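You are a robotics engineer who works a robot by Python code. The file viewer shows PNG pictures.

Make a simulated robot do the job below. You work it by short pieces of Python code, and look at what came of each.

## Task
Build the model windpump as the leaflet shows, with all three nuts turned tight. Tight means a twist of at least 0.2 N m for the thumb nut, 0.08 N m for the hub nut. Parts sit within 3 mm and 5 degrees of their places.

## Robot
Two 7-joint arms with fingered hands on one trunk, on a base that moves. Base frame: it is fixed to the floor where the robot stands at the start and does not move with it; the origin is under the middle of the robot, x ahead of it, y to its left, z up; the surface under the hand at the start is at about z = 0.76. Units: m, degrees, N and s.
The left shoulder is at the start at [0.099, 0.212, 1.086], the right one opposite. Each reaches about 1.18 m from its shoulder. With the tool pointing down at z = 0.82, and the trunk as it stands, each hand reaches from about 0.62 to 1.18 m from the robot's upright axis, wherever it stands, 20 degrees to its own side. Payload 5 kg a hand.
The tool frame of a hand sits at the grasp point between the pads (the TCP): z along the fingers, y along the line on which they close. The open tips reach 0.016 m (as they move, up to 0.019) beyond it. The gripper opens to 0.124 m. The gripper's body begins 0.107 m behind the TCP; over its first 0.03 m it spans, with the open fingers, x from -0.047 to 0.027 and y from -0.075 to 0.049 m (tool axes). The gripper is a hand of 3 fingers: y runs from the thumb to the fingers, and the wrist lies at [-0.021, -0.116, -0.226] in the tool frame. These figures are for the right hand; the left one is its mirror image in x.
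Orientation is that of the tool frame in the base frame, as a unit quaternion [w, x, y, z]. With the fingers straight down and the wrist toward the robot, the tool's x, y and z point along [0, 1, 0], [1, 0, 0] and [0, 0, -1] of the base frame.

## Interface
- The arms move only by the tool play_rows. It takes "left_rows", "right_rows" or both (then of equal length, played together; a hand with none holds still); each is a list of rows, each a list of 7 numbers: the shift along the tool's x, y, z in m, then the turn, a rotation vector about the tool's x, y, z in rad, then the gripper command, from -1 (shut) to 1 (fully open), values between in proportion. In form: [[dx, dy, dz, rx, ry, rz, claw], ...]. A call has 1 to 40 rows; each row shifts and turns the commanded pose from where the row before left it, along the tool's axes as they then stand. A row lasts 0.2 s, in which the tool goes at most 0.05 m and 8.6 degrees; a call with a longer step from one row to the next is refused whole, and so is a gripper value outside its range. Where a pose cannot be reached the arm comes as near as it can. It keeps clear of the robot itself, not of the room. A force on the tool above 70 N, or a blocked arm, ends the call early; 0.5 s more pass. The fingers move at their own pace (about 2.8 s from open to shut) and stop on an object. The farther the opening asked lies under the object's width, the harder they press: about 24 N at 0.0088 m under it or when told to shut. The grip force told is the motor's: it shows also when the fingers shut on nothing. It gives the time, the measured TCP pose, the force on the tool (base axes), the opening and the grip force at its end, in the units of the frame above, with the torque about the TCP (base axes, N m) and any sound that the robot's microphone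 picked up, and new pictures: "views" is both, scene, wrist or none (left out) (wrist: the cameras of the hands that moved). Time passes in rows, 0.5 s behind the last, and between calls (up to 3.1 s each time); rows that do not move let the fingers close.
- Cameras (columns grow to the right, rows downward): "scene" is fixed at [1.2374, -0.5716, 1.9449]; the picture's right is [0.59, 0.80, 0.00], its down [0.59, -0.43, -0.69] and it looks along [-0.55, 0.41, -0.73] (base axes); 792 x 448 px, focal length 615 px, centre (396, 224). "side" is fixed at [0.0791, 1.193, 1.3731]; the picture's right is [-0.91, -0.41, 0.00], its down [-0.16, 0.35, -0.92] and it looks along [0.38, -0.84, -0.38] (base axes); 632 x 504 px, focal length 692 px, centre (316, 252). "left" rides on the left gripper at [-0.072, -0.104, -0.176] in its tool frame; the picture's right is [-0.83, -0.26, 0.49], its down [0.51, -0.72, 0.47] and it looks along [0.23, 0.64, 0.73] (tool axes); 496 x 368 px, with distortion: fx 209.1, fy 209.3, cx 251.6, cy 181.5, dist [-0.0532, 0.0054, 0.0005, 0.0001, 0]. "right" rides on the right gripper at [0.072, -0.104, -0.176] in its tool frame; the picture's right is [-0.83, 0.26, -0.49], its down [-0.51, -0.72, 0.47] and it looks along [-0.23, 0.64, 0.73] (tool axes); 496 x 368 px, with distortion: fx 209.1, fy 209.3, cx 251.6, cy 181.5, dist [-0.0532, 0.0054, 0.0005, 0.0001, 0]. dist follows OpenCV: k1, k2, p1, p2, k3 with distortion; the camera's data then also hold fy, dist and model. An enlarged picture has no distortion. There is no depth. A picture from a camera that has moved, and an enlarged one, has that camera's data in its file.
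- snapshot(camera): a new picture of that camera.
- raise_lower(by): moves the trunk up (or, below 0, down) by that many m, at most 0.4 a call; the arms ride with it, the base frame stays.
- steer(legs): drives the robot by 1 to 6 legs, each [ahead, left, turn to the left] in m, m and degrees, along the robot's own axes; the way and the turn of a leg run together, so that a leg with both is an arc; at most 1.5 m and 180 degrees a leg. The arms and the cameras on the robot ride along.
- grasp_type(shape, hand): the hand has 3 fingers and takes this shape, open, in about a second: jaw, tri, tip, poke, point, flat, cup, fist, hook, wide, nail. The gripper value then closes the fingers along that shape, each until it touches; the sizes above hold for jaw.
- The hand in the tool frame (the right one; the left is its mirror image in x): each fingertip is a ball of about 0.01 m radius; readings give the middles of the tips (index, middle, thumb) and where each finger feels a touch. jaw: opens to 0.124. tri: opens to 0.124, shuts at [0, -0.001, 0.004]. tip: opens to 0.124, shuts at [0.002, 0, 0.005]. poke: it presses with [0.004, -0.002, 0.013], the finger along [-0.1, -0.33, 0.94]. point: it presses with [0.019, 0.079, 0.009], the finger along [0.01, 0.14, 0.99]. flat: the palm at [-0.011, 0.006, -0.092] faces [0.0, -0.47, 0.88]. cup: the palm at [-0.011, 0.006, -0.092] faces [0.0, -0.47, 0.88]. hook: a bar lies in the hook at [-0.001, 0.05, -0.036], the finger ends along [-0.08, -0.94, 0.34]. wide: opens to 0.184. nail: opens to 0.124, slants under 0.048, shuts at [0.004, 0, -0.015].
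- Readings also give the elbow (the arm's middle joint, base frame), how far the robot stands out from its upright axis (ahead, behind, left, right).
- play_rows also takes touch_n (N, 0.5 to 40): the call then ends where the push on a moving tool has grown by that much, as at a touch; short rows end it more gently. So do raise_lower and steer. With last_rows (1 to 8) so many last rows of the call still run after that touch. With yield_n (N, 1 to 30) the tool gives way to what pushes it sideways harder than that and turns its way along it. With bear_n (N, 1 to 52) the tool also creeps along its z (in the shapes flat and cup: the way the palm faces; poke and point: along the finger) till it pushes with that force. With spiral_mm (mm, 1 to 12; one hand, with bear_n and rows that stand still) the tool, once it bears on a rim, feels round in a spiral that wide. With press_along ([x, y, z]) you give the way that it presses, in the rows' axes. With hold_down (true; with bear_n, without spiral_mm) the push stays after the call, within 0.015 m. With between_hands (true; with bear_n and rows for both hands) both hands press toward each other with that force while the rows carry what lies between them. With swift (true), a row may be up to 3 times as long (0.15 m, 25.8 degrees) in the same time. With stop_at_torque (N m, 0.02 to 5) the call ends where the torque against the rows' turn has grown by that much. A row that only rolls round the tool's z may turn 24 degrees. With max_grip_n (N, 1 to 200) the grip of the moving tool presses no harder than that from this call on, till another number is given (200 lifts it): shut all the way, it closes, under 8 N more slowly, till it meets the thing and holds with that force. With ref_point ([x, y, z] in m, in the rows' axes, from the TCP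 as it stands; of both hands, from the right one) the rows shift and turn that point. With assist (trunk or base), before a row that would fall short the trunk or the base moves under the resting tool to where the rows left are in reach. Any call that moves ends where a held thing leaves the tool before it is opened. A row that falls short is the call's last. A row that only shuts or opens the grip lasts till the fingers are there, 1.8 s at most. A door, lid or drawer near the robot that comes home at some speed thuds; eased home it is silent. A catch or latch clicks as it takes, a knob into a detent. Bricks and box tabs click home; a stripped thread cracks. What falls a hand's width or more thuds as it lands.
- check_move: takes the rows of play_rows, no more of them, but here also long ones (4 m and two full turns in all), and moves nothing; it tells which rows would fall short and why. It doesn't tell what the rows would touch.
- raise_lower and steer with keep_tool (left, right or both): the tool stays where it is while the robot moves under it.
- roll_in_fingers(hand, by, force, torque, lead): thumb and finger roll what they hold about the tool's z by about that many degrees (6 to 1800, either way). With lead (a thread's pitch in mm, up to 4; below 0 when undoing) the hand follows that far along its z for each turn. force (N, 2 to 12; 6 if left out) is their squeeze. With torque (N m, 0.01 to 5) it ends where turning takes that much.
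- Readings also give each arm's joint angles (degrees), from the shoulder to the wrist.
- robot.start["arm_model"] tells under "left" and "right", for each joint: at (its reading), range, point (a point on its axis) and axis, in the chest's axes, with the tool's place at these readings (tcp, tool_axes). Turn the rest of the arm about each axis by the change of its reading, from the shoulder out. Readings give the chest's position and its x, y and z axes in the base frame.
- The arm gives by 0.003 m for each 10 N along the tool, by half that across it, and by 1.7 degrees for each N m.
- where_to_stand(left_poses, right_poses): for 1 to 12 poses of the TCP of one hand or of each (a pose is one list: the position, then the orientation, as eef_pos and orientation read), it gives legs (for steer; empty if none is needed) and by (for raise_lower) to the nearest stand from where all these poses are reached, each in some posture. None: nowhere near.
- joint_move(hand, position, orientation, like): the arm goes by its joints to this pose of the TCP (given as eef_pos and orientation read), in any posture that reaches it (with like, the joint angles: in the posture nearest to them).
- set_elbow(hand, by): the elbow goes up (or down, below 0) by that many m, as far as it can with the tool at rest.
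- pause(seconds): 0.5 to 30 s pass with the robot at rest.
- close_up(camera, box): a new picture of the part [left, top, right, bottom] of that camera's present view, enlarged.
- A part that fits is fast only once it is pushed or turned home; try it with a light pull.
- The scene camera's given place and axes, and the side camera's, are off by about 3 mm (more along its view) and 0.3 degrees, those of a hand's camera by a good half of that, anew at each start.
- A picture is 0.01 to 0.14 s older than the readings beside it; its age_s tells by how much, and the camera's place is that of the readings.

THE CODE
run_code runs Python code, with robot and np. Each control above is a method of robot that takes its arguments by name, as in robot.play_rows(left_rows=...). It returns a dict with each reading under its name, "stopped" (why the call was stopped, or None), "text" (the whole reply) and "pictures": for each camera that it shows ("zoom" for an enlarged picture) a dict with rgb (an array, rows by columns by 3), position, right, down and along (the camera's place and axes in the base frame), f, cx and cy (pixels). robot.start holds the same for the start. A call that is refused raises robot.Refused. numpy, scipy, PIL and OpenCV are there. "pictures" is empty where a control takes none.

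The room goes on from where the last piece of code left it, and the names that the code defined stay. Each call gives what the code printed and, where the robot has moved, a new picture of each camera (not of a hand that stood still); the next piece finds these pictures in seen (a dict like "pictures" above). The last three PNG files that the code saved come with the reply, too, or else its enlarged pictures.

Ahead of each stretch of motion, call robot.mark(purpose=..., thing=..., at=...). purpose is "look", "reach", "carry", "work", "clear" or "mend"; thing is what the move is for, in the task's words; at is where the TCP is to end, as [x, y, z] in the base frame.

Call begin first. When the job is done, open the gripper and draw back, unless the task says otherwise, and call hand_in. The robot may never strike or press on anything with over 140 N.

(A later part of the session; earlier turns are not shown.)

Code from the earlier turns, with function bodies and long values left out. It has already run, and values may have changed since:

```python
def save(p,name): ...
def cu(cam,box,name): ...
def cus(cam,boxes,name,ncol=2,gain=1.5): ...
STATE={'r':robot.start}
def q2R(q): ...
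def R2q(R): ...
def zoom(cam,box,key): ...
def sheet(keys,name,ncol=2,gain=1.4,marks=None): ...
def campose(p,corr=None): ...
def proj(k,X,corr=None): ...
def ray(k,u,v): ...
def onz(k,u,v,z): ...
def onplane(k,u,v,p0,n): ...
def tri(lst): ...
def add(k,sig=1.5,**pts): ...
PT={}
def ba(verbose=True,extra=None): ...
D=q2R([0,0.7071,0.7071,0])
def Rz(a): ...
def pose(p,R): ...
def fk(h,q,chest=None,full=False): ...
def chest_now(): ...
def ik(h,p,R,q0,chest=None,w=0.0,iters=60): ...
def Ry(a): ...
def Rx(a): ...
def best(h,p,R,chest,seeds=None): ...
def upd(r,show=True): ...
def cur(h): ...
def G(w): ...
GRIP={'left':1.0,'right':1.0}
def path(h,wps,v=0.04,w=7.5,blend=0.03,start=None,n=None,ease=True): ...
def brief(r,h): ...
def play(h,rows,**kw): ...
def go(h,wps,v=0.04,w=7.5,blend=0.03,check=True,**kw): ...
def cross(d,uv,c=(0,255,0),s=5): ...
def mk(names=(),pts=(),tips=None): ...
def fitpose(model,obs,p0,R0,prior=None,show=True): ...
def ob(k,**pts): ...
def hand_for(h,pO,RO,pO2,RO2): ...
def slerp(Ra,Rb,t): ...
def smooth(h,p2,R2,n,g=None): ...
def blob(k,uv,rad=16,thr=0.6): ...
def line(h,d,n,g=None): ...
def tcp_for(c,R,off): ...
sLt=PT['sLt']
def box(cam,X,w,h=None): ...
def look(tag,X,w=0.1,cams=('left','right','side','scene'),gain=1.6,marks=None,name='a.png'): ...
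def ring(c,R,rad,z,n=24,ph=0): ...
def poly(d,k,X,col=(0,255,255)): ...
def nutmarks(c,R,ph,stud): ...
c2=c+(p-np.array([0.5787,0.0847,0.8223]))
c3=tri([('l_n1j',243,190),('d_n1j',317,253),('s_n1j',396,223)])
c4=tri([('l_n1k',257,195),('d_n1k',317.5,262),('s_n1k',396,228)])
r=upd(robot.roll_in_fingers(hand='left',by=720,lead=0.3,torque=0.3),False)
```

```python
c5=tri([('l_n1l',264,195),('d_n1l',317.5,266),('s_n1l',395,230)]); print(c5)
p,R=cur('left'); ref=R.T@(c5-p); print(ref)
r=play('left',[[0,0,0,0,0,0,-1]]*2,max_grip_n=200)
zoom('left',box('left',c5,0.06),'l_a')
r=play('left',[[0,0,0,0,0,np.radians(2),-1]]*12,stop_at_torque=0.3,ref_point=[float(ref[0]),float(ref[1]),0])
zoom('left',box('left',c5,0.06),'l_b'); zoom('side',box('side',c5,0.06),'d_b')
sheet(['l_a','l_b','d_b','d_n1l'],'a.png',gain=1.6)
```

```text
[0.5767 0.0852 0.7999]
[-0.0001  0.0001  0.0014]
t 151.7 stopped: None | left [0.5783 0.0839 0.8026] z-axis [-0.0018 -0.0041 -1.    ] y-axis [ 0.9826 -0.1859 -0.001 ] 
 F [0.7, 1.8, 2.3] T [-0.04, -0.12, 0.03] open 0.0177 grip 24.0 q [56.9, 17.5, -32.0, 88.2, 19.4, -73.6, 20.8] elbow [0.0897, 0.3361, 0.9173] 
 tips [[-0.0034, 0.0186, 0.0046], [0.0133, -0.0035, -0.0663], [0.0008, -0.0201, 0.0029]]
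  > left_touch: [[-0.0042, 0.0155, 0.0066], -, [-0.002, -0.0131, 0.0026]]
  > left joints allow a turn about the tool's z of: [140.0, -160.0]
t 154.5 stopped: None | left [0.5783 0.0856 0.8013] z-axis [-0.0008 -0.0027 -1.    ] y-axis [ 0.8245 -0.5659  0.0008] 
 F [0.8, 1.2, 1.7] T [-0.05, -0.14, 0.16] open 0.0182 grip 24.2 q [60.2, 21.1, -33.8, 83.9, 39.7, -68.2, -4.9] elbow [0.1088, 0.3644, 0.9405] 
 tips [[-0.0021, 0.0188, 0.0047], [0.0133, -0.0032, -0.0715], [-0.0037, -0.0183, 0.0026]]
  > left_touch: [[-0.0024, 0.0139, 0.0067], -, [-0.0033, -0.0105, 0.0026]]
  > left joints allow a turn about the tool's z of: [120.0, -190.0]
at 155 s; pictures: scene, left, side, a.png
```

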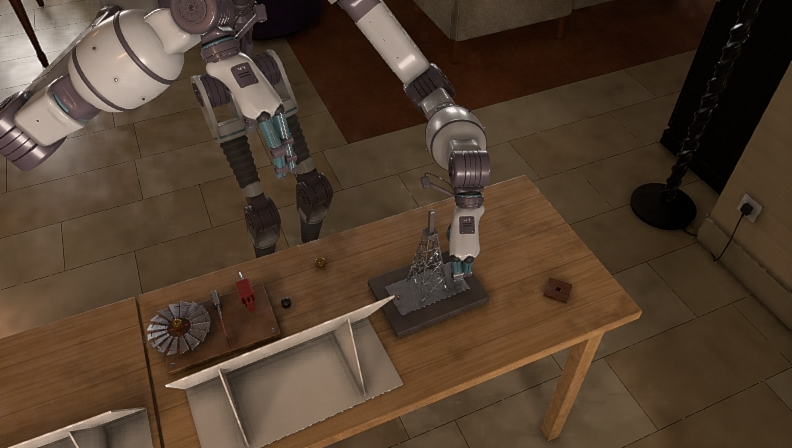

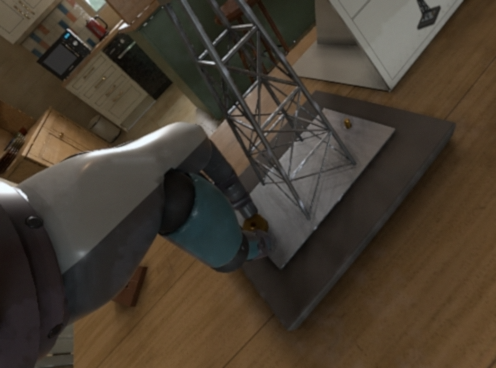

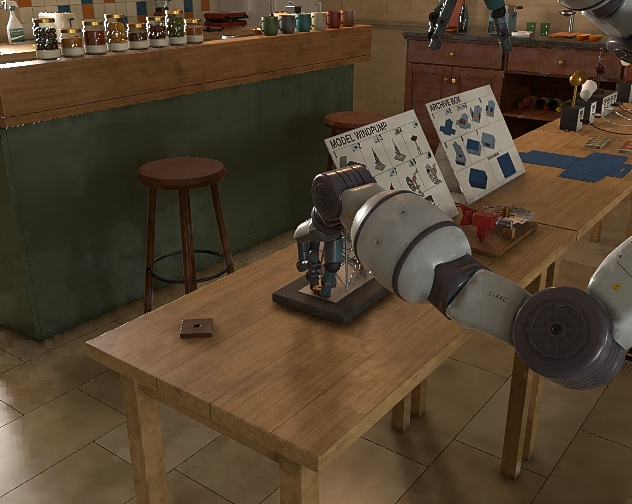

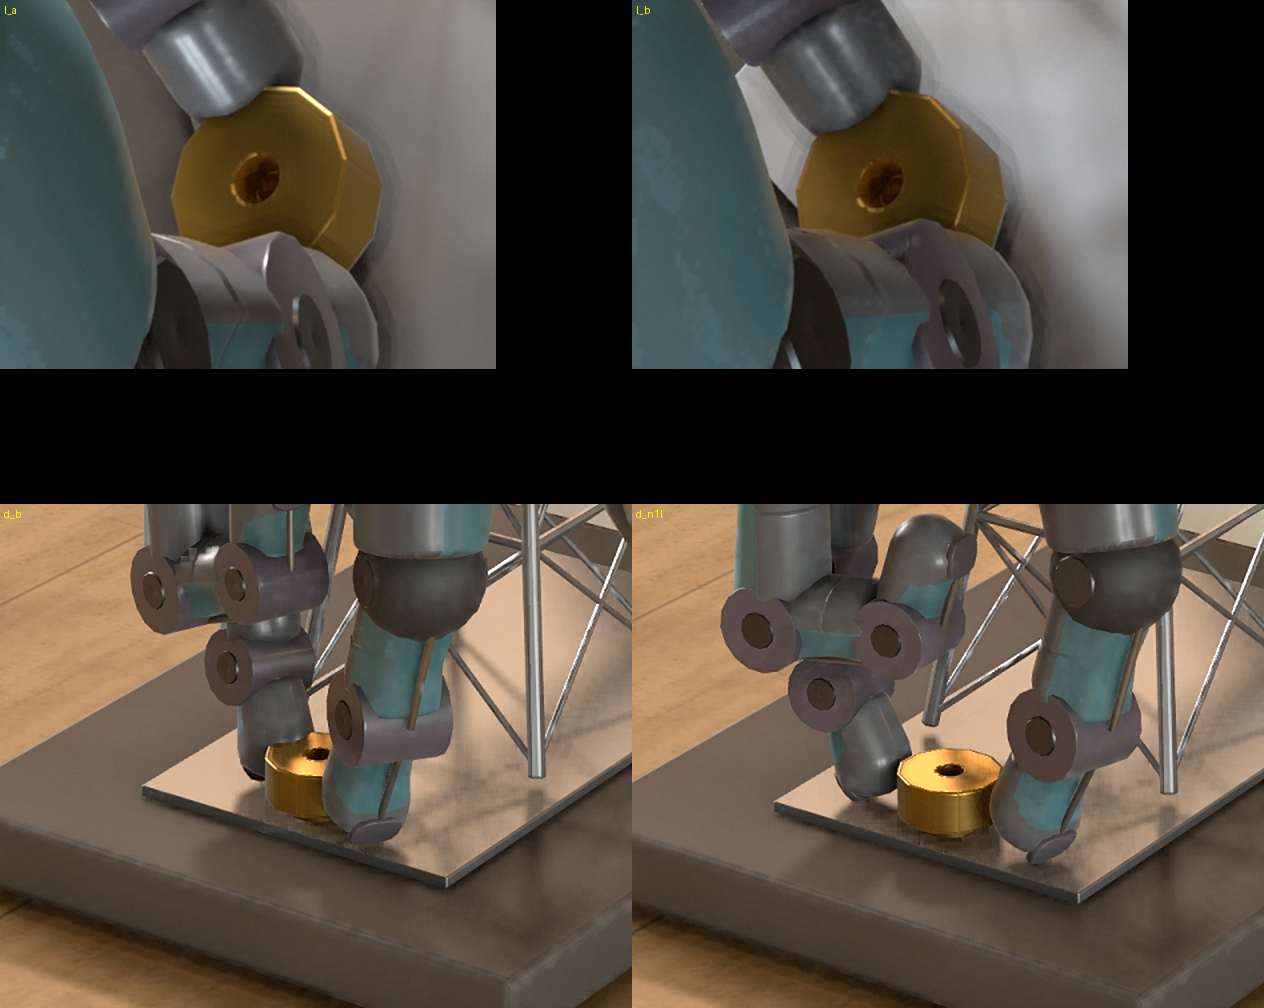

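```python
p,R=cur('left'); ref=R.T@(c5-p)
r=play('left',[[0,0,0,0,0,np.radians(2),-1]]*7,stop_at_torque=0.17,ref_point=[float(ref[0]),float(ref[1]),0])
r=upd(robot.pause(seconds=1),False); brief(r,'left')
zoom('left',box('left',c5,0.06),'l_c'); zoom('side',box('side',c5+[0,0,0.02],0.15),'d_c'); zoom('scene',box('scene',c5+[0,0,0.03],0.2),'s_c')
sheet(['l_b','l_c','d_c','s_c'],'a.png',gain=1.6)
```

```text
t 156.6 stopped: None | left [0.579  0.0856 0.8023] z-axis [-0.0019 -0.0007 -1.    ] y-axis [ 0.667  -0.7451 -0.0007] 
 F [-0.5, 0.3, 3.1] T [-0.02, -0.03, 0.32] open 0.0176 grip 24.0 q [62.8, 21.9, -34.9, 79.6, 51.0, -68.4, -21.3] elbow [0.1202, 0.3695, 0.953] 
 tips [[-0.0021, 0.0188, 0.0047], [0.0133, -0.0032, -0.0715], [-0.0035, -0.019, 0.0028]]
  > left_touch: [[-0.0028, 0.0143, 0.0075], -, [-0.002, -0.012, 0.003]]
  > left joints allow a turn about the tool's z of: [100.0, -200.0]
t 157.6 stopped: None | left [0.5786 0.0856 0.8022] z-axis [ 0.  0. -1.] y-axis [ 0.6656 -0.7463  0.    ] 
 F [2.8, -1.9, 2.6] T [-0.13, -0.12, 0.29] open 0.0184 grip 24.3 q [62.6, 21.9, -34.8, 79.8, 51.0, -68.2, -21.3] elbow [0.1191, 0.3721, 0.955] 
 tips [[-0.0021, 0.0188, 0.0047], [0.0133, -0.0032, -0.0715], [-0.0019, -0.0189, 0.003]]
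  > left_touch: [[-0.0024, 0.0143, 0.0059], -, [-0.0002, -0.0111, 0.0033]]
at 158 s; pictures: scene, left, side, a.png
```

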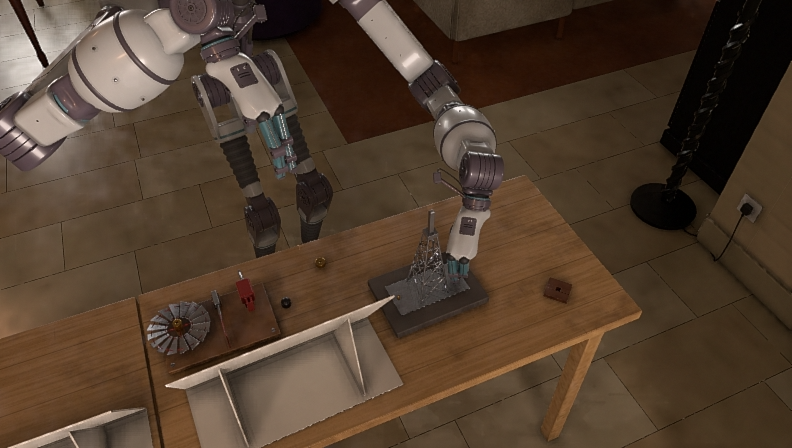

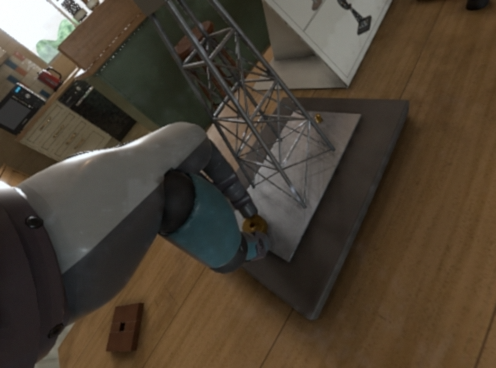

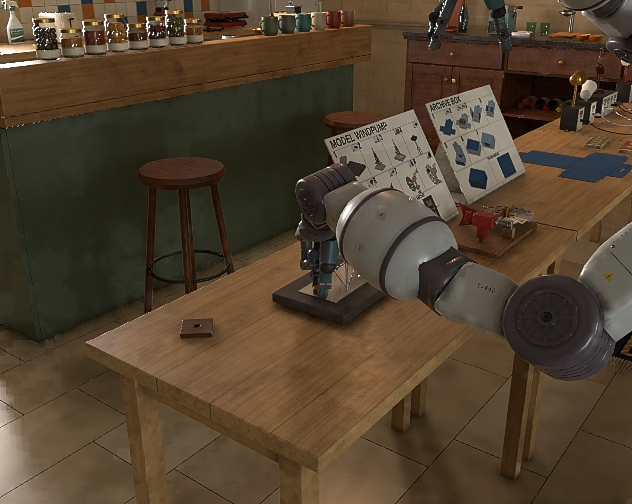

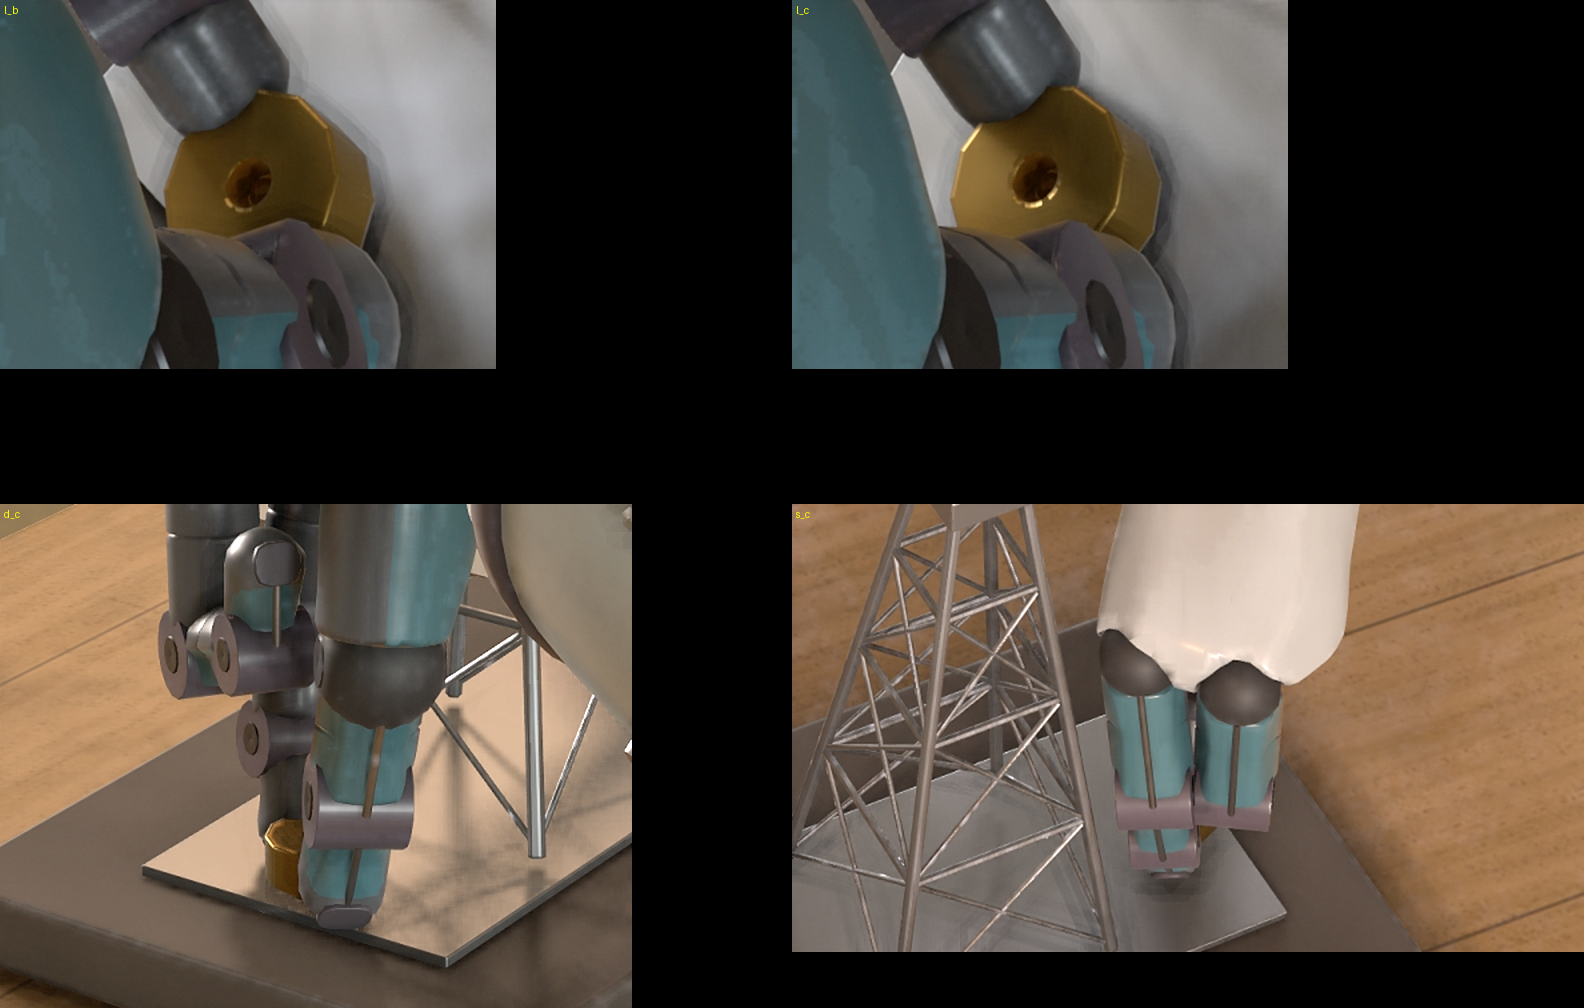

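```python
p,R=cur('left'); ref=R.T@(c5-p)
r=play('left',[[0,0,-0.0001,0,0,np.radians(1.5),-1]]*5+[[0,0,0,0,0,0,-1]]*3,stop_at_torque=0.12,ref_point=[float(ref[0]),float(ref[1]),0])
zoom('left',box('left',c5,0.06),'l_d')
sheet(['l_c','l_d'],'a.png',gain=1.6)
```

```text
t 159.2 stopped: None | left [0.5786 0.0852 0.8022] z-axis [ 0.0044 -0.0007 -1.    ] y-axis [ 0.5671 -0.8236  0.0031] 
 F [3.1, -0.9, 0.2] T [-0.04, -0.08, 0.39] open 0.0187 grip 24.1 q [64.0, 21.9, -35.3, 77.4, 56.2, -69.3, -29.9] elbow [0.1256, 0.3721, 0.9608] 
 tips [[-0.0021, 0.0188, 0.0047], [0.0133, -0.0032, -0.0715], [-0.0012, -0.0196, 0.0036]]
  > left_touch: [[-0.0025, 0.0133, 0.006], -, [0.0001, -0.0121, 0.0034]]
  > left joints allow a turn about the tool's z of: [90.0, -210.0]
at 159 s; pictures: scene, left, side, a.png
```

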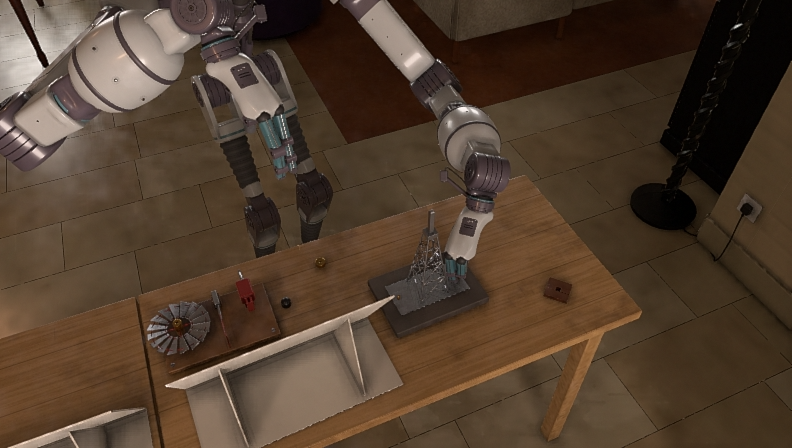

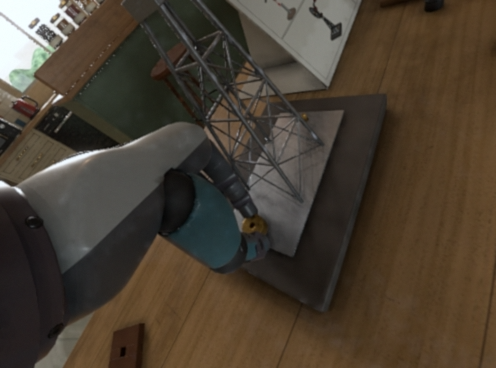

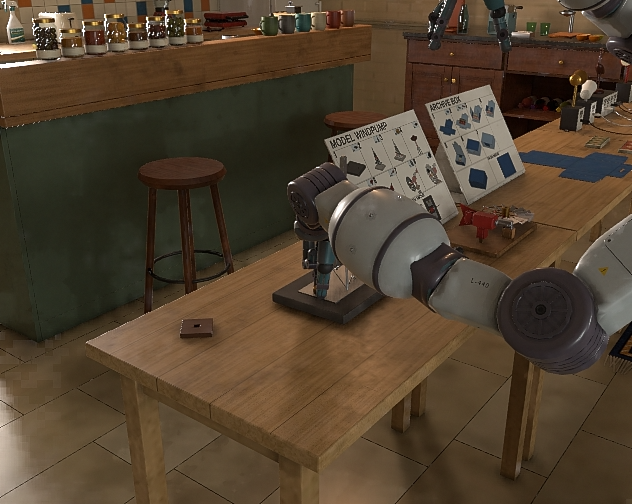

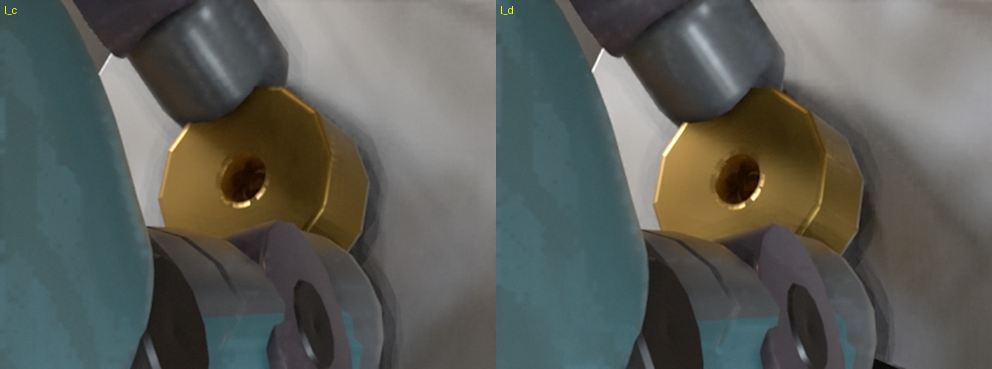

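```python
pc=(PT['pA']+PT['pB']+PT['pC']+PT['pD'])/4
d=(PT['pB']-PT['pA'])+(PT['pC']-PT['pD']); d2=(PT['pB']-PT['pC'])+(PT['pA']-PT['pD']); yawP=(np.degrees(np.arctan2(d[1],d[0]))+np.degrees(np.arctan2(d2[1],d2[0]))-90)/2
print(pc,yawP,np.linalg.norm(d)/2,np.linalg.norm(d2)/2)
RP=Rz(yawP)@D
p,R=cur('left')
robot.mark(purpose='clear',thing='thumb nut',at=[float(pc[0]),float(pc[1]),0.85])
GRIP['left']=G(0.034)
rows=[[0,0,0,0,0,0,G(0.034)]]+path('left',[(p+[0,0.002,0.035],R),([0.63,0.17,0.88],slerp(R,RP,0.35)),([pc[0],pc[1],0.85],RP,G(0.08))],v=0.035,w=8,blend=0.025)
print(robot.check_move(left_rows=rows+[[0,0,0.075,0,0,0,0]])['text'])
r=play('left',rows)
look('nut1',c5,0.07,cams=('side','scene'))
```

```text
[0.7407 0.2667 0.7684] 30.20769068345453 0.05582251665929669 0.05532187905080424
every row is in reach
left fingertips at the last pose, as now bent (base frame): [[0.76, 0.272, 0.768], [0.733, 0.274, 0.845], [0.726, 0.254, 0.771]]
t 163.7 stopped: None | left [0.7427 0.264  0.8491] z-axis [-0.0075 -0.0049 -1.    ] y-axis [ 0.8718  0.4898 -0.0089] 
 F [0.2, -0.4, 0.6] T [-0.02, -0.01, 0.01] open 0.0789 grip 0.1 q [75.5, 14.6, -28.5, 55.4, 6.3, -73.6, 44.9] elbow [0.1982, 0.3141, 1.0265] 
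 tips [[-0.0005, 0.0481, 0.0048], [0.0132, -0.0041, -0.057], [0.0, -0.0497, 0.0026]]
  > left joints allow a turn about the tool's z of: [80.0, -50.0]
at 164 s; pictures: scene, left, side, a.png
```

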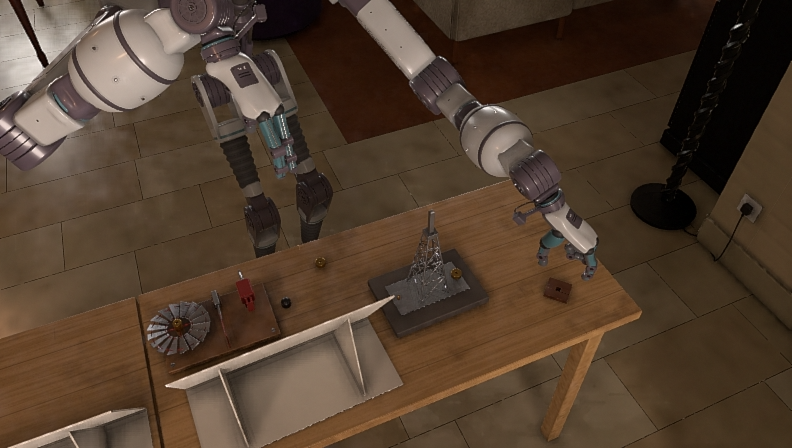

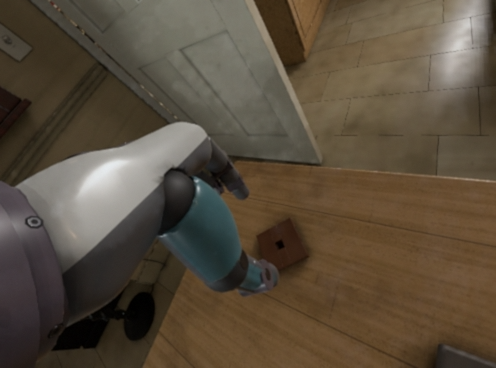

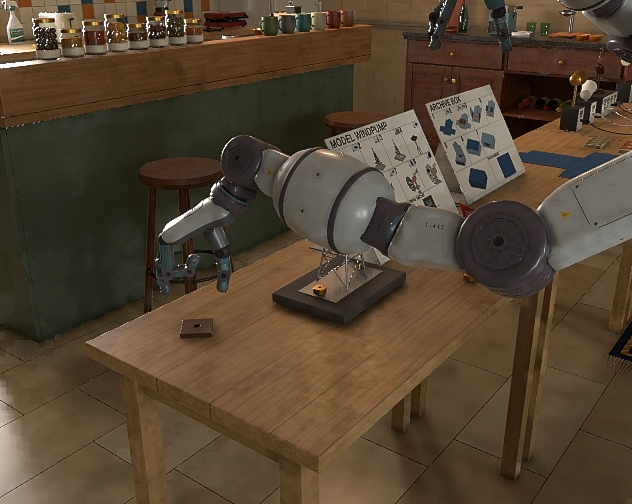

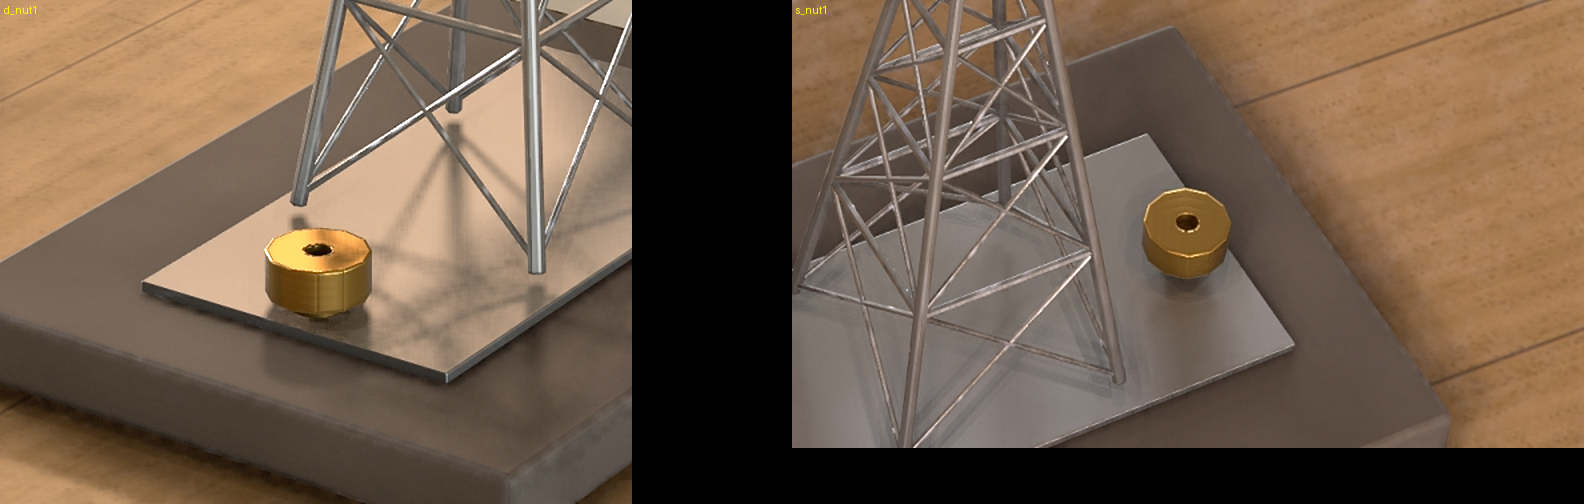

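```python
n2=PT['n2']
q0=np.array(STATE['r']['right_joint angles']); print(q0,cur('right')[0],chest_now())
for tp in ([n2[0],n2[1],0.95],[n2[0],n2[1]-0.03,1.1],[0.38,-0.22,1.15]):
    q1,e,el,m=ik('right',np.array(tp),Rz(10)@D,[50,35,-35,110,20,-85,20],w=0.05)
    print(tp,np.round(q1),e,el,m)
    for t in np.linspace(0,1,7):
        P,Rt,pts,_=fk('right',q0+t*(q1-q0),full=True); print('   ',np.round(P,2),'wrist',np.round(pts[5],2),'elbow',np.round(pts[3],2))
for yaw in (-20,0,20,40):
    q1,e,el,m=ik('right',np.array([n2[0],n2[1],0.777]),Rz(yaw)@D,q0,w=0.3); print('flipped',yaw,np.round(q1),e,el,m)
```

```text
[  96.9   57.1  -46.5  122.7 -114.2  100.  -127.2] [ 0.3968 -0.2503  1.2294] (array([-0.2087,  0.0003,  1.2921]), array([[ 0.921 ,  0.0013,  0.3896],
       [-0.0012,  1.    , -0.0004],
       [-0.3896, -0.0001,  0.921 ]]))
[np.float64(0.33684560713354483), np.float64(-0.14984996692468874), 0.95] [ 49.  41. -32. 133.  31. -95.  41.] 5.133811629622262e-16 [ 0.0038 -0.5086  0.9617] 10.640918647986354
    [ 0.4  -0.25  1.23] wrist [ 0.28 -0.27  1.45] elbow [ 0.09 -0.6   1.23]
    [ 0.34 -0.05  1.26] wrist [ 0.29 -0.25  1.4 ] elbow [ 0.09 -0.59  1.19]
    [0.31 0.02 1.39] wrist [ 0.29 -0.23  1.35] elbow [ 0.09 -0.57  1.14]
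    [ 0.38 -0.04  1.45] wrist [ 0.28 -0.22  1.3 ] elbow [ 0.08 -0.56  1.09]
    [ 0.49 -0.13  1.35] wrist [ 0.27 -0.21  1.26] elbow [ 0.06 -0.54  1.05]
    [ 0.48 -0.16  1.13] wrist [ 0.25 -0.2   1.22] elbow [ 0.04 -0.53  1.  ]
    [ 0.34 -0.15  0.95] wrist [ 0.23 -0.19  1.18] elbow [ 0.   -0.51  0.96]
[np.float64(0.33684560713354483), np.float64(-0.17984996692468874), 1.1] [  72.   50.  -35.  135.   53. -100.   49.] 4.622966981388616e-16 [ 0.0714 -0.5659  1.0949] 8.919632876156129
    [ 0.4  -0.25  1.23] wrist [ 0.28 -0.27  1.45] elbow [ 0.09 -0.6   1.23]
    [ 0.33 -0.05  1.29] wrist [ 0.28 -0.26  1.43] elbow [ 0.09 -0.59  1.21]
    [0.29 0.   1.45] wrist [ 0.27 -0.25  1.41] elbow [ 0.09 -0.59  1.19]
    [ 0.36 -0.07  1.54] wrist [ 0.26 -0.24  1.39] elbow [ 0.09 -0.58  1.16]
    [ 0.47 -0.14  1.45] wrist [ 0.25 -0.23  1.36] elbow [ 0.08 -0.58  1.14]
    [ 0.47 -0.17  1.26] wrist [ 0.24 -0.23  1.34] elbow [ 0.08 -0.57  1.12]
    [ 0.34 -0.18  1.1 ] wrist [ 0.23 -0.22  1.33] elbow [ 0.07 -0.57  1.09]
[0.38, -0.22, 1.15] [ 78.  52. -33. 128.  59. -99.  43.] 3.270784023186053e-16 [ 0.0795 -0.5763  1.1292] 15.943737859720116
    [ 0.4  -0.25  1.23] wrist [ 0.28 -0.27  1.45] elbow [ 0.09 -0.6   1.23]
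    [ 0.34 -0.06  1.3 ] wrist [ 0.28 -0.27  1.44] elbow [ 0.09 -0.6   1.21]
    [ 0.31 -0.02  1.47] wrist [ 0.28 -0.26  1.43] elbow [ 0.09 -0.59  1.2 ]
    [ 0.39 -0.1   1.58] wrist [ 0.28 -0.26  1.41] elbow [ 0.09 -0.59  1.18]
    [ 0.5  -0.19  1.49] wrist [ 0.28 -0.26  1.4 ] elbow [ 0.09 -0.58  1.16]
    [ 0.51 -0.22  1.3 ] wrist [ 0.27 -0.26  1.39] elbow [ 0.08 -0.58  1.15]
    [ 0.38 -0.22  1.15] wrist [ 0.27 -0.26  1.38] elbow [ 0.08 -0.58  1.13]
flipped -20 [  99.   46. -114.  123. -155.   81.  -65.] 1.4760746256502244e-16 [ 0.1531 -0.53    1.1815] 9.442647991736862
flipped 0 [  83.   53.  -95.  123. -160.   70.  -94.] 1.414374366229843e-16 [ 0.0801 -0.5734  1.1235] 4.044485708112802
flipped 20 [  70.   57.  -79.  122. -154.   57. -123.] 2.42506255327767e-16 [ 0.0281 -0.5914  1.0893] 10.358330177246557
flipped 40 [  88.   59.  -98.  118. -141.   39. -140.] 1.7215168741938908e-16 [ 0.0599 -0.6016  1.1611] 23.30803351051398
at 164 s; pictures: none, as the robot has not moved
```

```python
for uv in [(318,339),(360,337),(402,348),(417,366),(397,383),(362,386),(322,380),(301,360)]:
    X=onz('d_nuts2',*uv,n2[2])-n2; print(np.round(np.linalg.norm(X)*1000,1),round(np.degrees(np.arctan2(X[1],X[0]))%30,1),end=' | ')
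robot.mark(purpose='reach',thing='thumb nut',at=[float(n2[0]),float(n2[1]),0.777])
try:
    r=upd(robot.joint_move(hand='right',position=[float(n2[0]),float(n2[1]),0.90],orientation=R2q(Rz(10)@D),like=[42,39,-30,131,27,-90,38]),False); brief(r,'right')
except robot.Refused as e: print('refused',e)
```

```text
13.3 27.2 | 12.6 12.0 | 12.7 23.2 | 13.0 6.7 | 14.6 18.1 | 15.2 15.2 | 15.9 11.5 | 13.5 26.9 | t 169.9 stopped: None | right [ 0.3381 -0.15    0.8995] z-axis [ 0.0013  0.0015 -1.    ] y-axis [0.9854 0.1705 0.0015] 
 F [0.5, -0.1, 0.0] T [0.0, 0.0, -0.01] open 0.1239 grip 0.1 q [42.2, 37.7, -29.5, 131.2, 25.5, -90.7, 36.7] elbow [-0.033, -0.4896, 0.9274] 
 tips [[0.0089, 0.0707, 0.0038], [-0.0161, 0.0717, 0.0053], [-0.0006, -0.0723, 0.0015]]
at 170 s; pictures: scene, right, side
```

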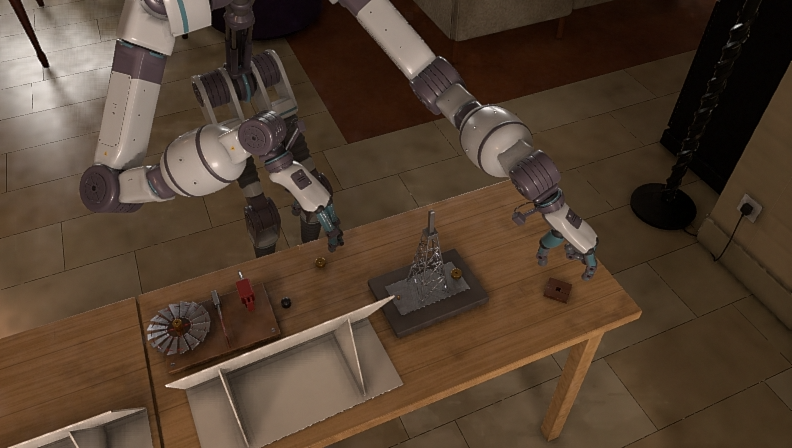

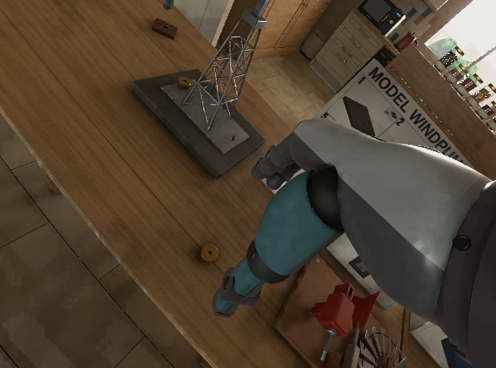

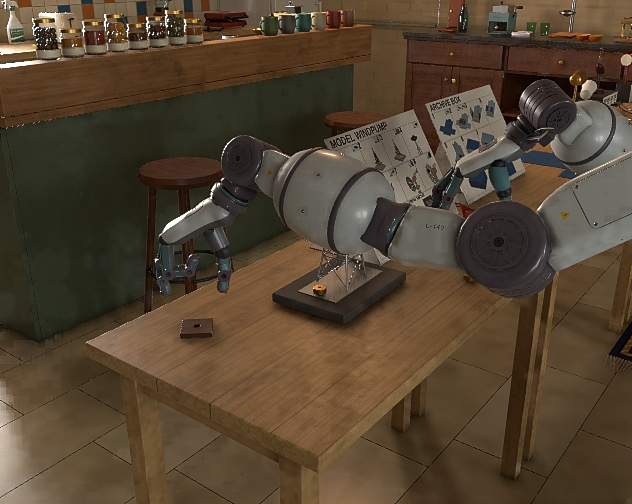

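```python
zoom('right',box('right',n2,0.07),'r_n2'); zoom('right',box('right',PT['sRt'],0.15),'r_sR'); zoom('right',[285,270,410,368],'r_head'); zoom('scene',box('scene',n2,0.07),'s_n2')
sheet(['r_n2','r_sR','r_head','s_n2'],'a.png',gain=1.8,marks=mk(['n2','sRt','axtip']))
```

```text
at 170 s; pictures: a.png
```

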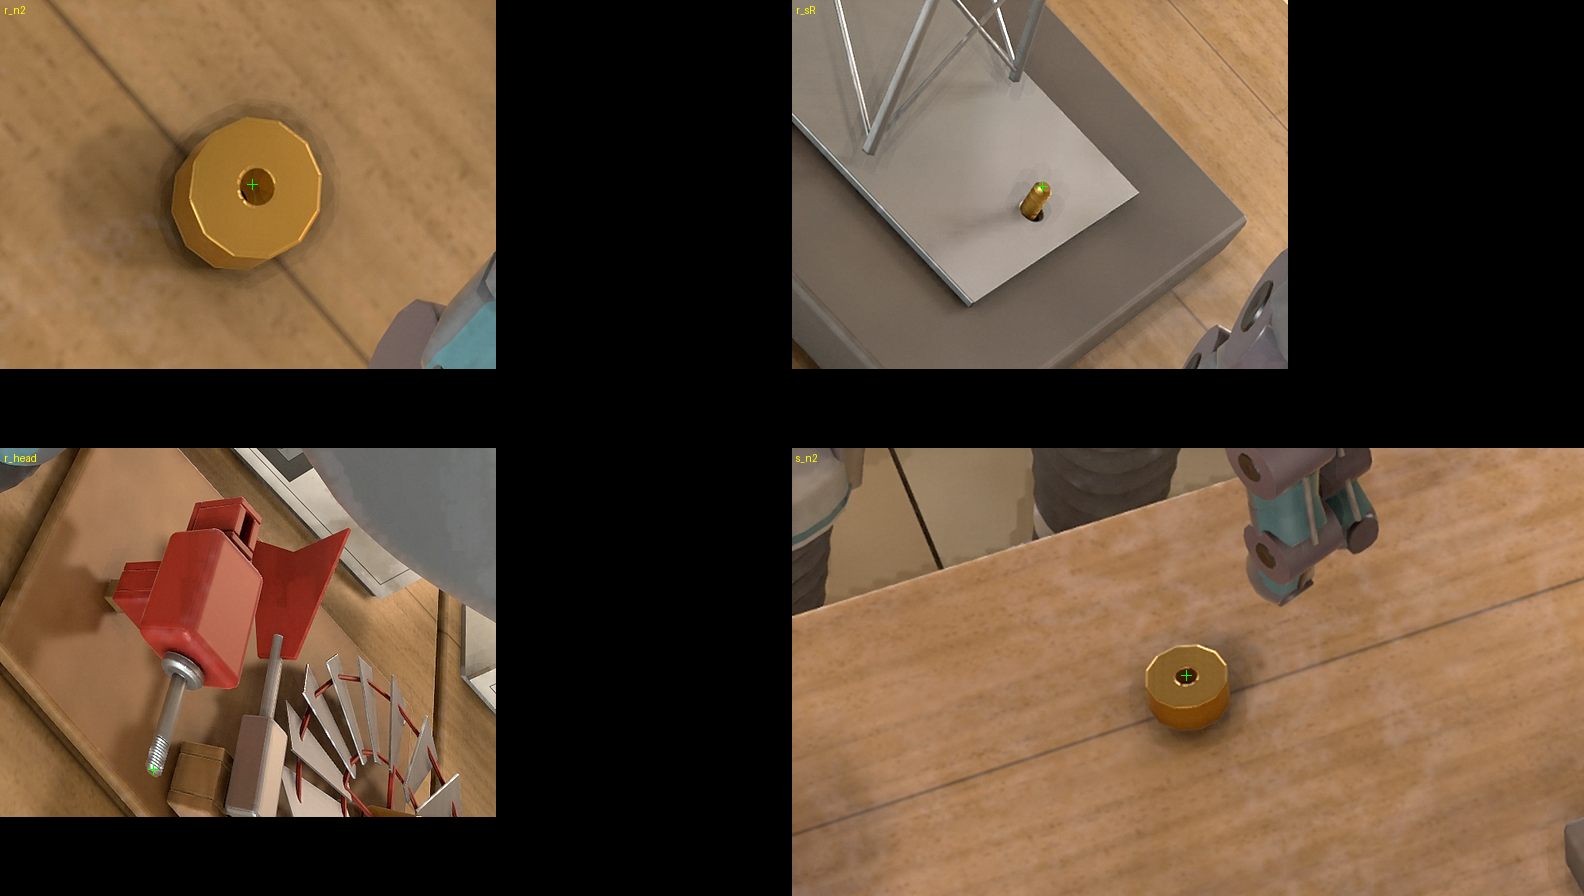

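```python
add('r_n2',n2=(256.5,187)); add('r_sR',sRt=(250,187)); add('r_head',2,axtip=(154,322)); add('s_n2',n2=(394.5,228))
ba(['n2','sRt','axtip','sLt','n1']); n2=PT['n2']
V=np.array([onz('r_n2',*uv,n2[2]) for uv in [(246,117),(280,121),(307,142),(321,174),(319,209),(301,239),(271,257),(237,257),(209,238),(192,206),(194,168),(214,135)]]); V-=V.mean(0)
ph=np.degrees(np.angle(np.exp(12j*np.arctan2(V[:,1],V[:,0])).sum()))/12; print('vertex phase',ph)
yaw2=(ph+15)%30; RN=Rz(yaw2)@D; print(yaw2)
r=upd(robot.grasp_type(shape='tip',hand='right'),False); GRIP['right']=1.0
pg=tcp_for([n2[0],n2[1],0],RN,[0.0012,-0.0005,0]); pg[2]=0.7775
r=go('right',[(pg+[0,0,0.04],RN,G(0.042)),(pg+[0,0,0.008],RN,G(0.042))],v=0.025,blend=0.02)
look('n2a',n2,0.07,cams=('right','scene'),marks=mk(['n2'],tips='right')); print(pg)
```

```text
scene [ 1.4457  0.4704 -1.2187] [ 0.064  -0.391  -0.1881]
side [-1.4169 -1.475   2.3409] [-0.03   -0.0706  0.0468]
left [ 0.4405  0.5379 -2.033 ] [-0.0459 -0.1021 -0.2081]
right [ 0.2168 -0.0123  1.8261] [-0.1379  0.0717 -0.0175]
axtip [ 0.2884 -0.3365  0.8281] sd [1.2 1.1 1.7] [('d_tray2', (-0.6, -0.9)), ('s_tray2', (0.3, 1.4)), ('r_nuts3', (0.6, 0.2)), ('r_tray3', (-1.1, 0.3)), ('r_head', (0.2, -0.1))]
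n1 [0.527  0.4331 0.7754] sd [1.2 0.9 1.3] [('s_tplate', (-1.3, -0.9)), ('d_nut', (0.1, 0.2)), ('d_tplate', (0.1, 0.0)), ('d_n1', (-0.8, -0.2)), ('l_tow3', (0.0, -0.1)), ('l_n1', (1.0, 0.5))]
n2 [ 0.3374 -0.1506  0.7758] sd [1.2 0.9 1.4] [('d_nuts2', (-0.8, -0.4)), ('s_nuts2', (-1.0, 0.4)), ('r_nuts3', (-0.5, 1.1)), ('r_n2', (-0.7, -0.5)), ('s_n2', (-0.6, 0.1))]
sLt [0.5773 0.0845 0.7962] sd [1.2 1.  1.3] [('s_base', (0.5, -0.9)), ('d_base', (0.3, 0.3)), ('r_base2', (2.1, -0.4)), ('l_base3', (0.6, 0.4)), ('r_base3', (-0.6, -0.8))]
sRt [ 0.5489 -0.0643  0.7953] sd [1.2 0.9 1.3] [('s_base', (1.0, -0.5)), ('d_base', (0.7, 0.6)), ('r_base', (0.3, -0.7)), ('r_base2', (0.4, 0.8)), ('r_base3', (-0.2, -0.6)), ('r_sR', (0.5, 0.1))]
vertex phase -14.022613487049759
0.9773865129502415
t 173.2 stopped: None | right [ 0.3354 -0.1505  0.7862] z-axis [ 0.  0. -1.] y-axis [0.9997 0.0226 0.    ] 
 F [-0.4, 0.0, -0.3] T [0.01, -0.04, 0.01] open 0.0406 grip 0.1 q [33.9, 35.3, -33.2, 124.2, 11.8, -82.1, 43.3] elbow [-0.0865, -0.4715, 0.8946] 
 tips [[0.0018, 0.0237, 0.0036], [-0.0132, -0.004, -0.0584], [0.0007, -0.0318, 0.0023]]
  > right joints allow a turn about the tool's z of: [100.0, -240.0]
[ 0.3379 -0.1517  0.7775]
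at 173 s; pictures: scene, right, side, a.png
```

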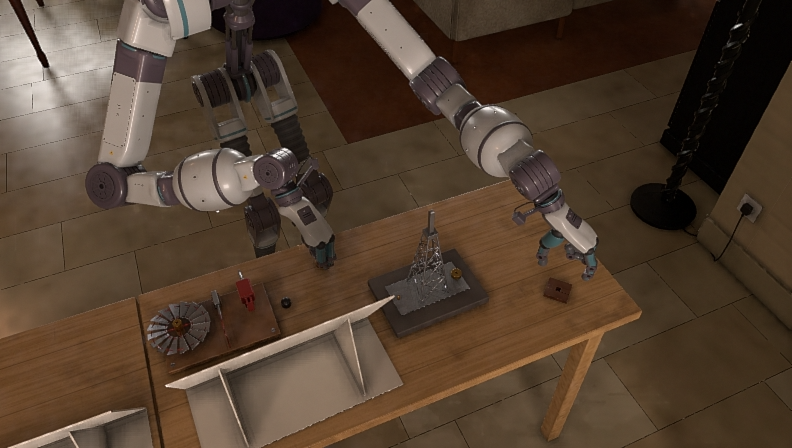

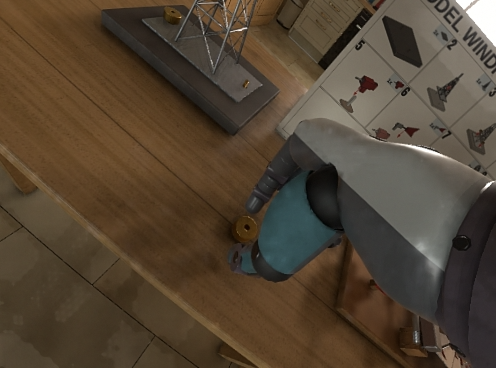

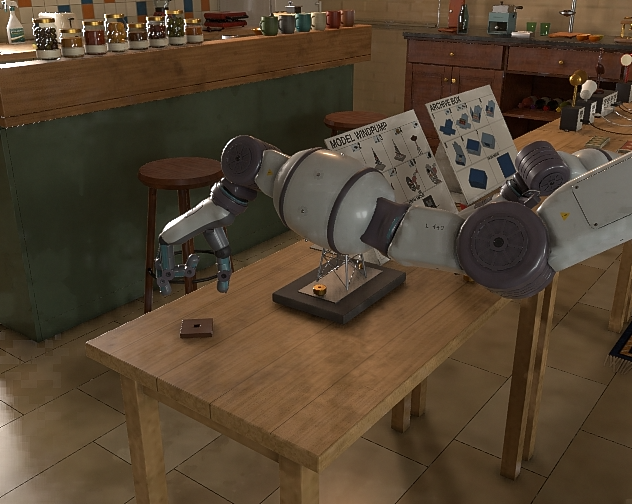

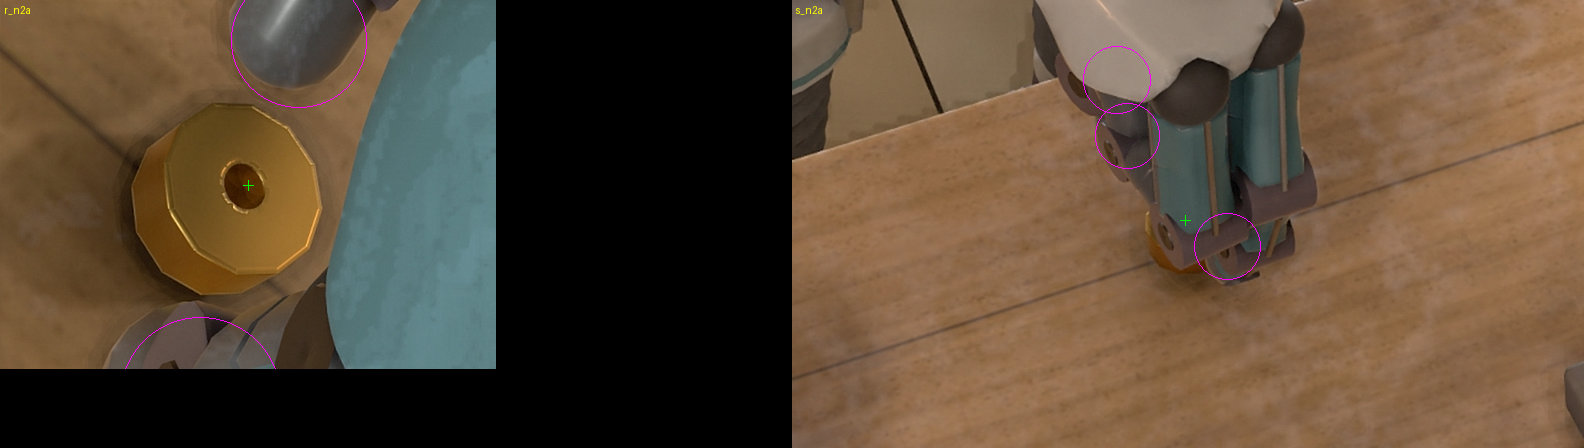

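```python
p,R=cur('right'); pg=np.array([0.3388,-0.1514,0.7765])
rows=line('right',(pg-p)*[1,1,0.4],1)+line('right',(pg-p)*[0,0,0.6],2)+[[0,0,0,0,0,0,G(0.012)]]*2
r=play('right',rows,max_grip_n=12)
look('n2b',n2,0.07,cams=('right','scene'),marks=mk(['n2'],tips='right'))
```

```text
t 175.7 stopped: None | right [ 0.3388 -0.152   0.7765] z-axis [ 0.  0. -1.] y-axis [0.9997 0.0226 0.    ] 
 F [-0.2, -0.1, -0.2] T [0.01, -0.06, 0.0] open 0.0216 grip 12.4 q [33.5, 35.3, -33.3, 123.2, 11.4, -80.8, 43.2] elbow [-0.0856, -0.4762, 0.8941] 
 tips [[0.0029, 0.019, 0.0057], [-0.013, -0.0041, -0.0662], [-0.0008, -0.0202, 0.0031]]
  > right_touch: [[0.0028, 0.0116, 0.0044], -, [-0.0009, -0.0124, 0.0027]]
  > right joints allow a turn about the tool's z of: [100.0, -240.0]
at 176 s; pictures: scene, right, side, a.png
```

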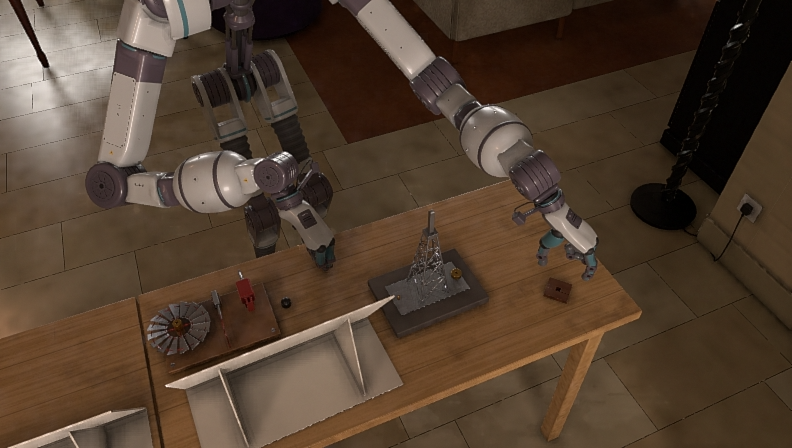

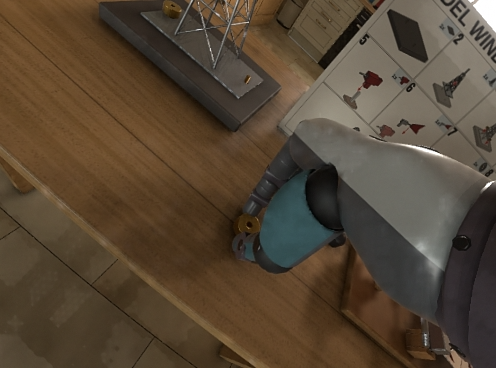

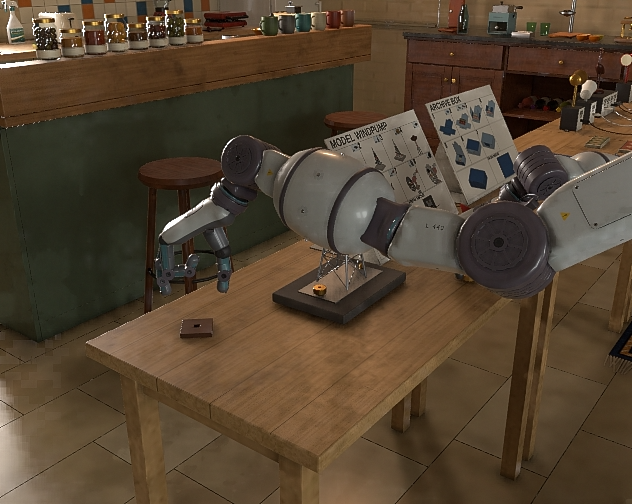

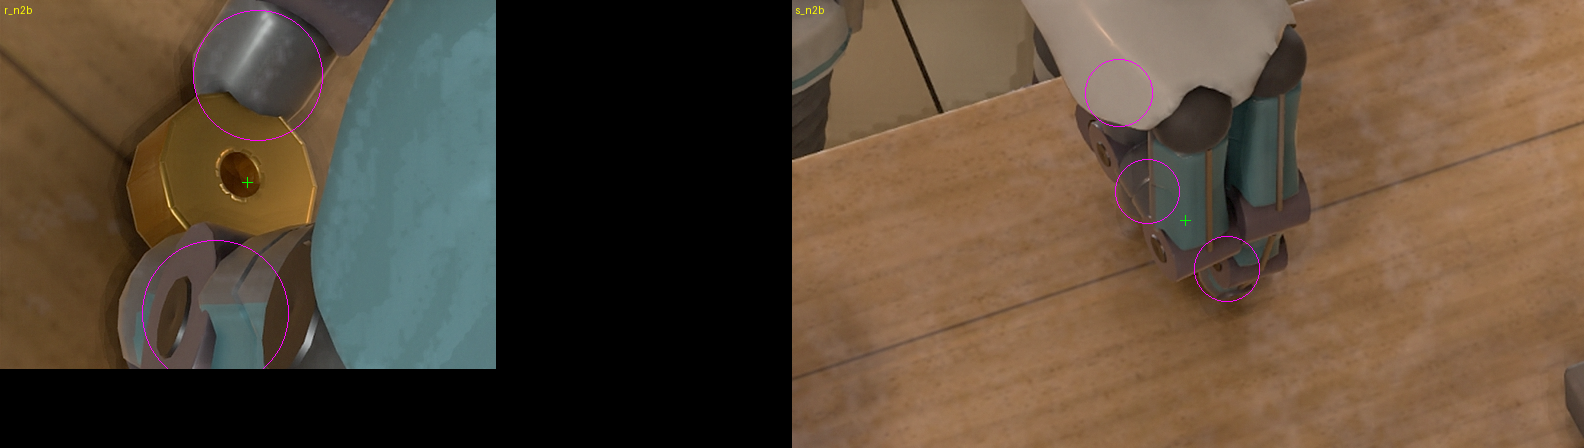

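```python
p,R=cur('right'); cN=onz('r_n2b',239,175,0.7755); offN=R.T@(cN-p); print(offN)
RS=Rz(22)@D; sRt=PT['sRt']
ph=tcp_for([sRt[0],sRt[1],0.796+0.015+0.008],RS,offN)
robot.mark(purpose='carry',thing='thumb nut',at=ph.tolist())
r=go('right',[(p+[0,0,0.065],R),(ph+[-0.02,-0.02,0.03],RS),(ph,RS)],v=0.03,blend=0.03)
look('n2h',sRt+[0,0,0.012],0.07,cams=('right','side','scene'),marks=mk(['sRt']))
```

```text
[ 0.0029 -0.0007  0.001 ]
t 178.8 stopped: None | right [ 0.552  -0.0677  0.8188] z-axis [-0.0056 -0.0011 -1.    ] y-axis [ 0.9287  0.3707 -0.0056] 
 F [0.4, -0.1, -1.0] T [-0.03, 0.01, 0.0] open 0.0204 grip 12.3 q [59.8, 22.7, -38.7, 92.0, 30.0, -72.2, 16.4] elbow [0.1008, -0.3776, 0.9412] 
 tips [[0.0029, 0.019, 0.0057], [-0.0133, -0.0021, -0.0712], [0.001, -0.0202, 0.0033]]
  > right_touch: [[0.0032, 0.0124, 0.0053], -, [-0.0002, -0.0112, 0.0028]]
  > right joints allow a turn about the tool's z of: [130.0, -180.0]
at 179 s; pictures: scene, right, side, a.png
```

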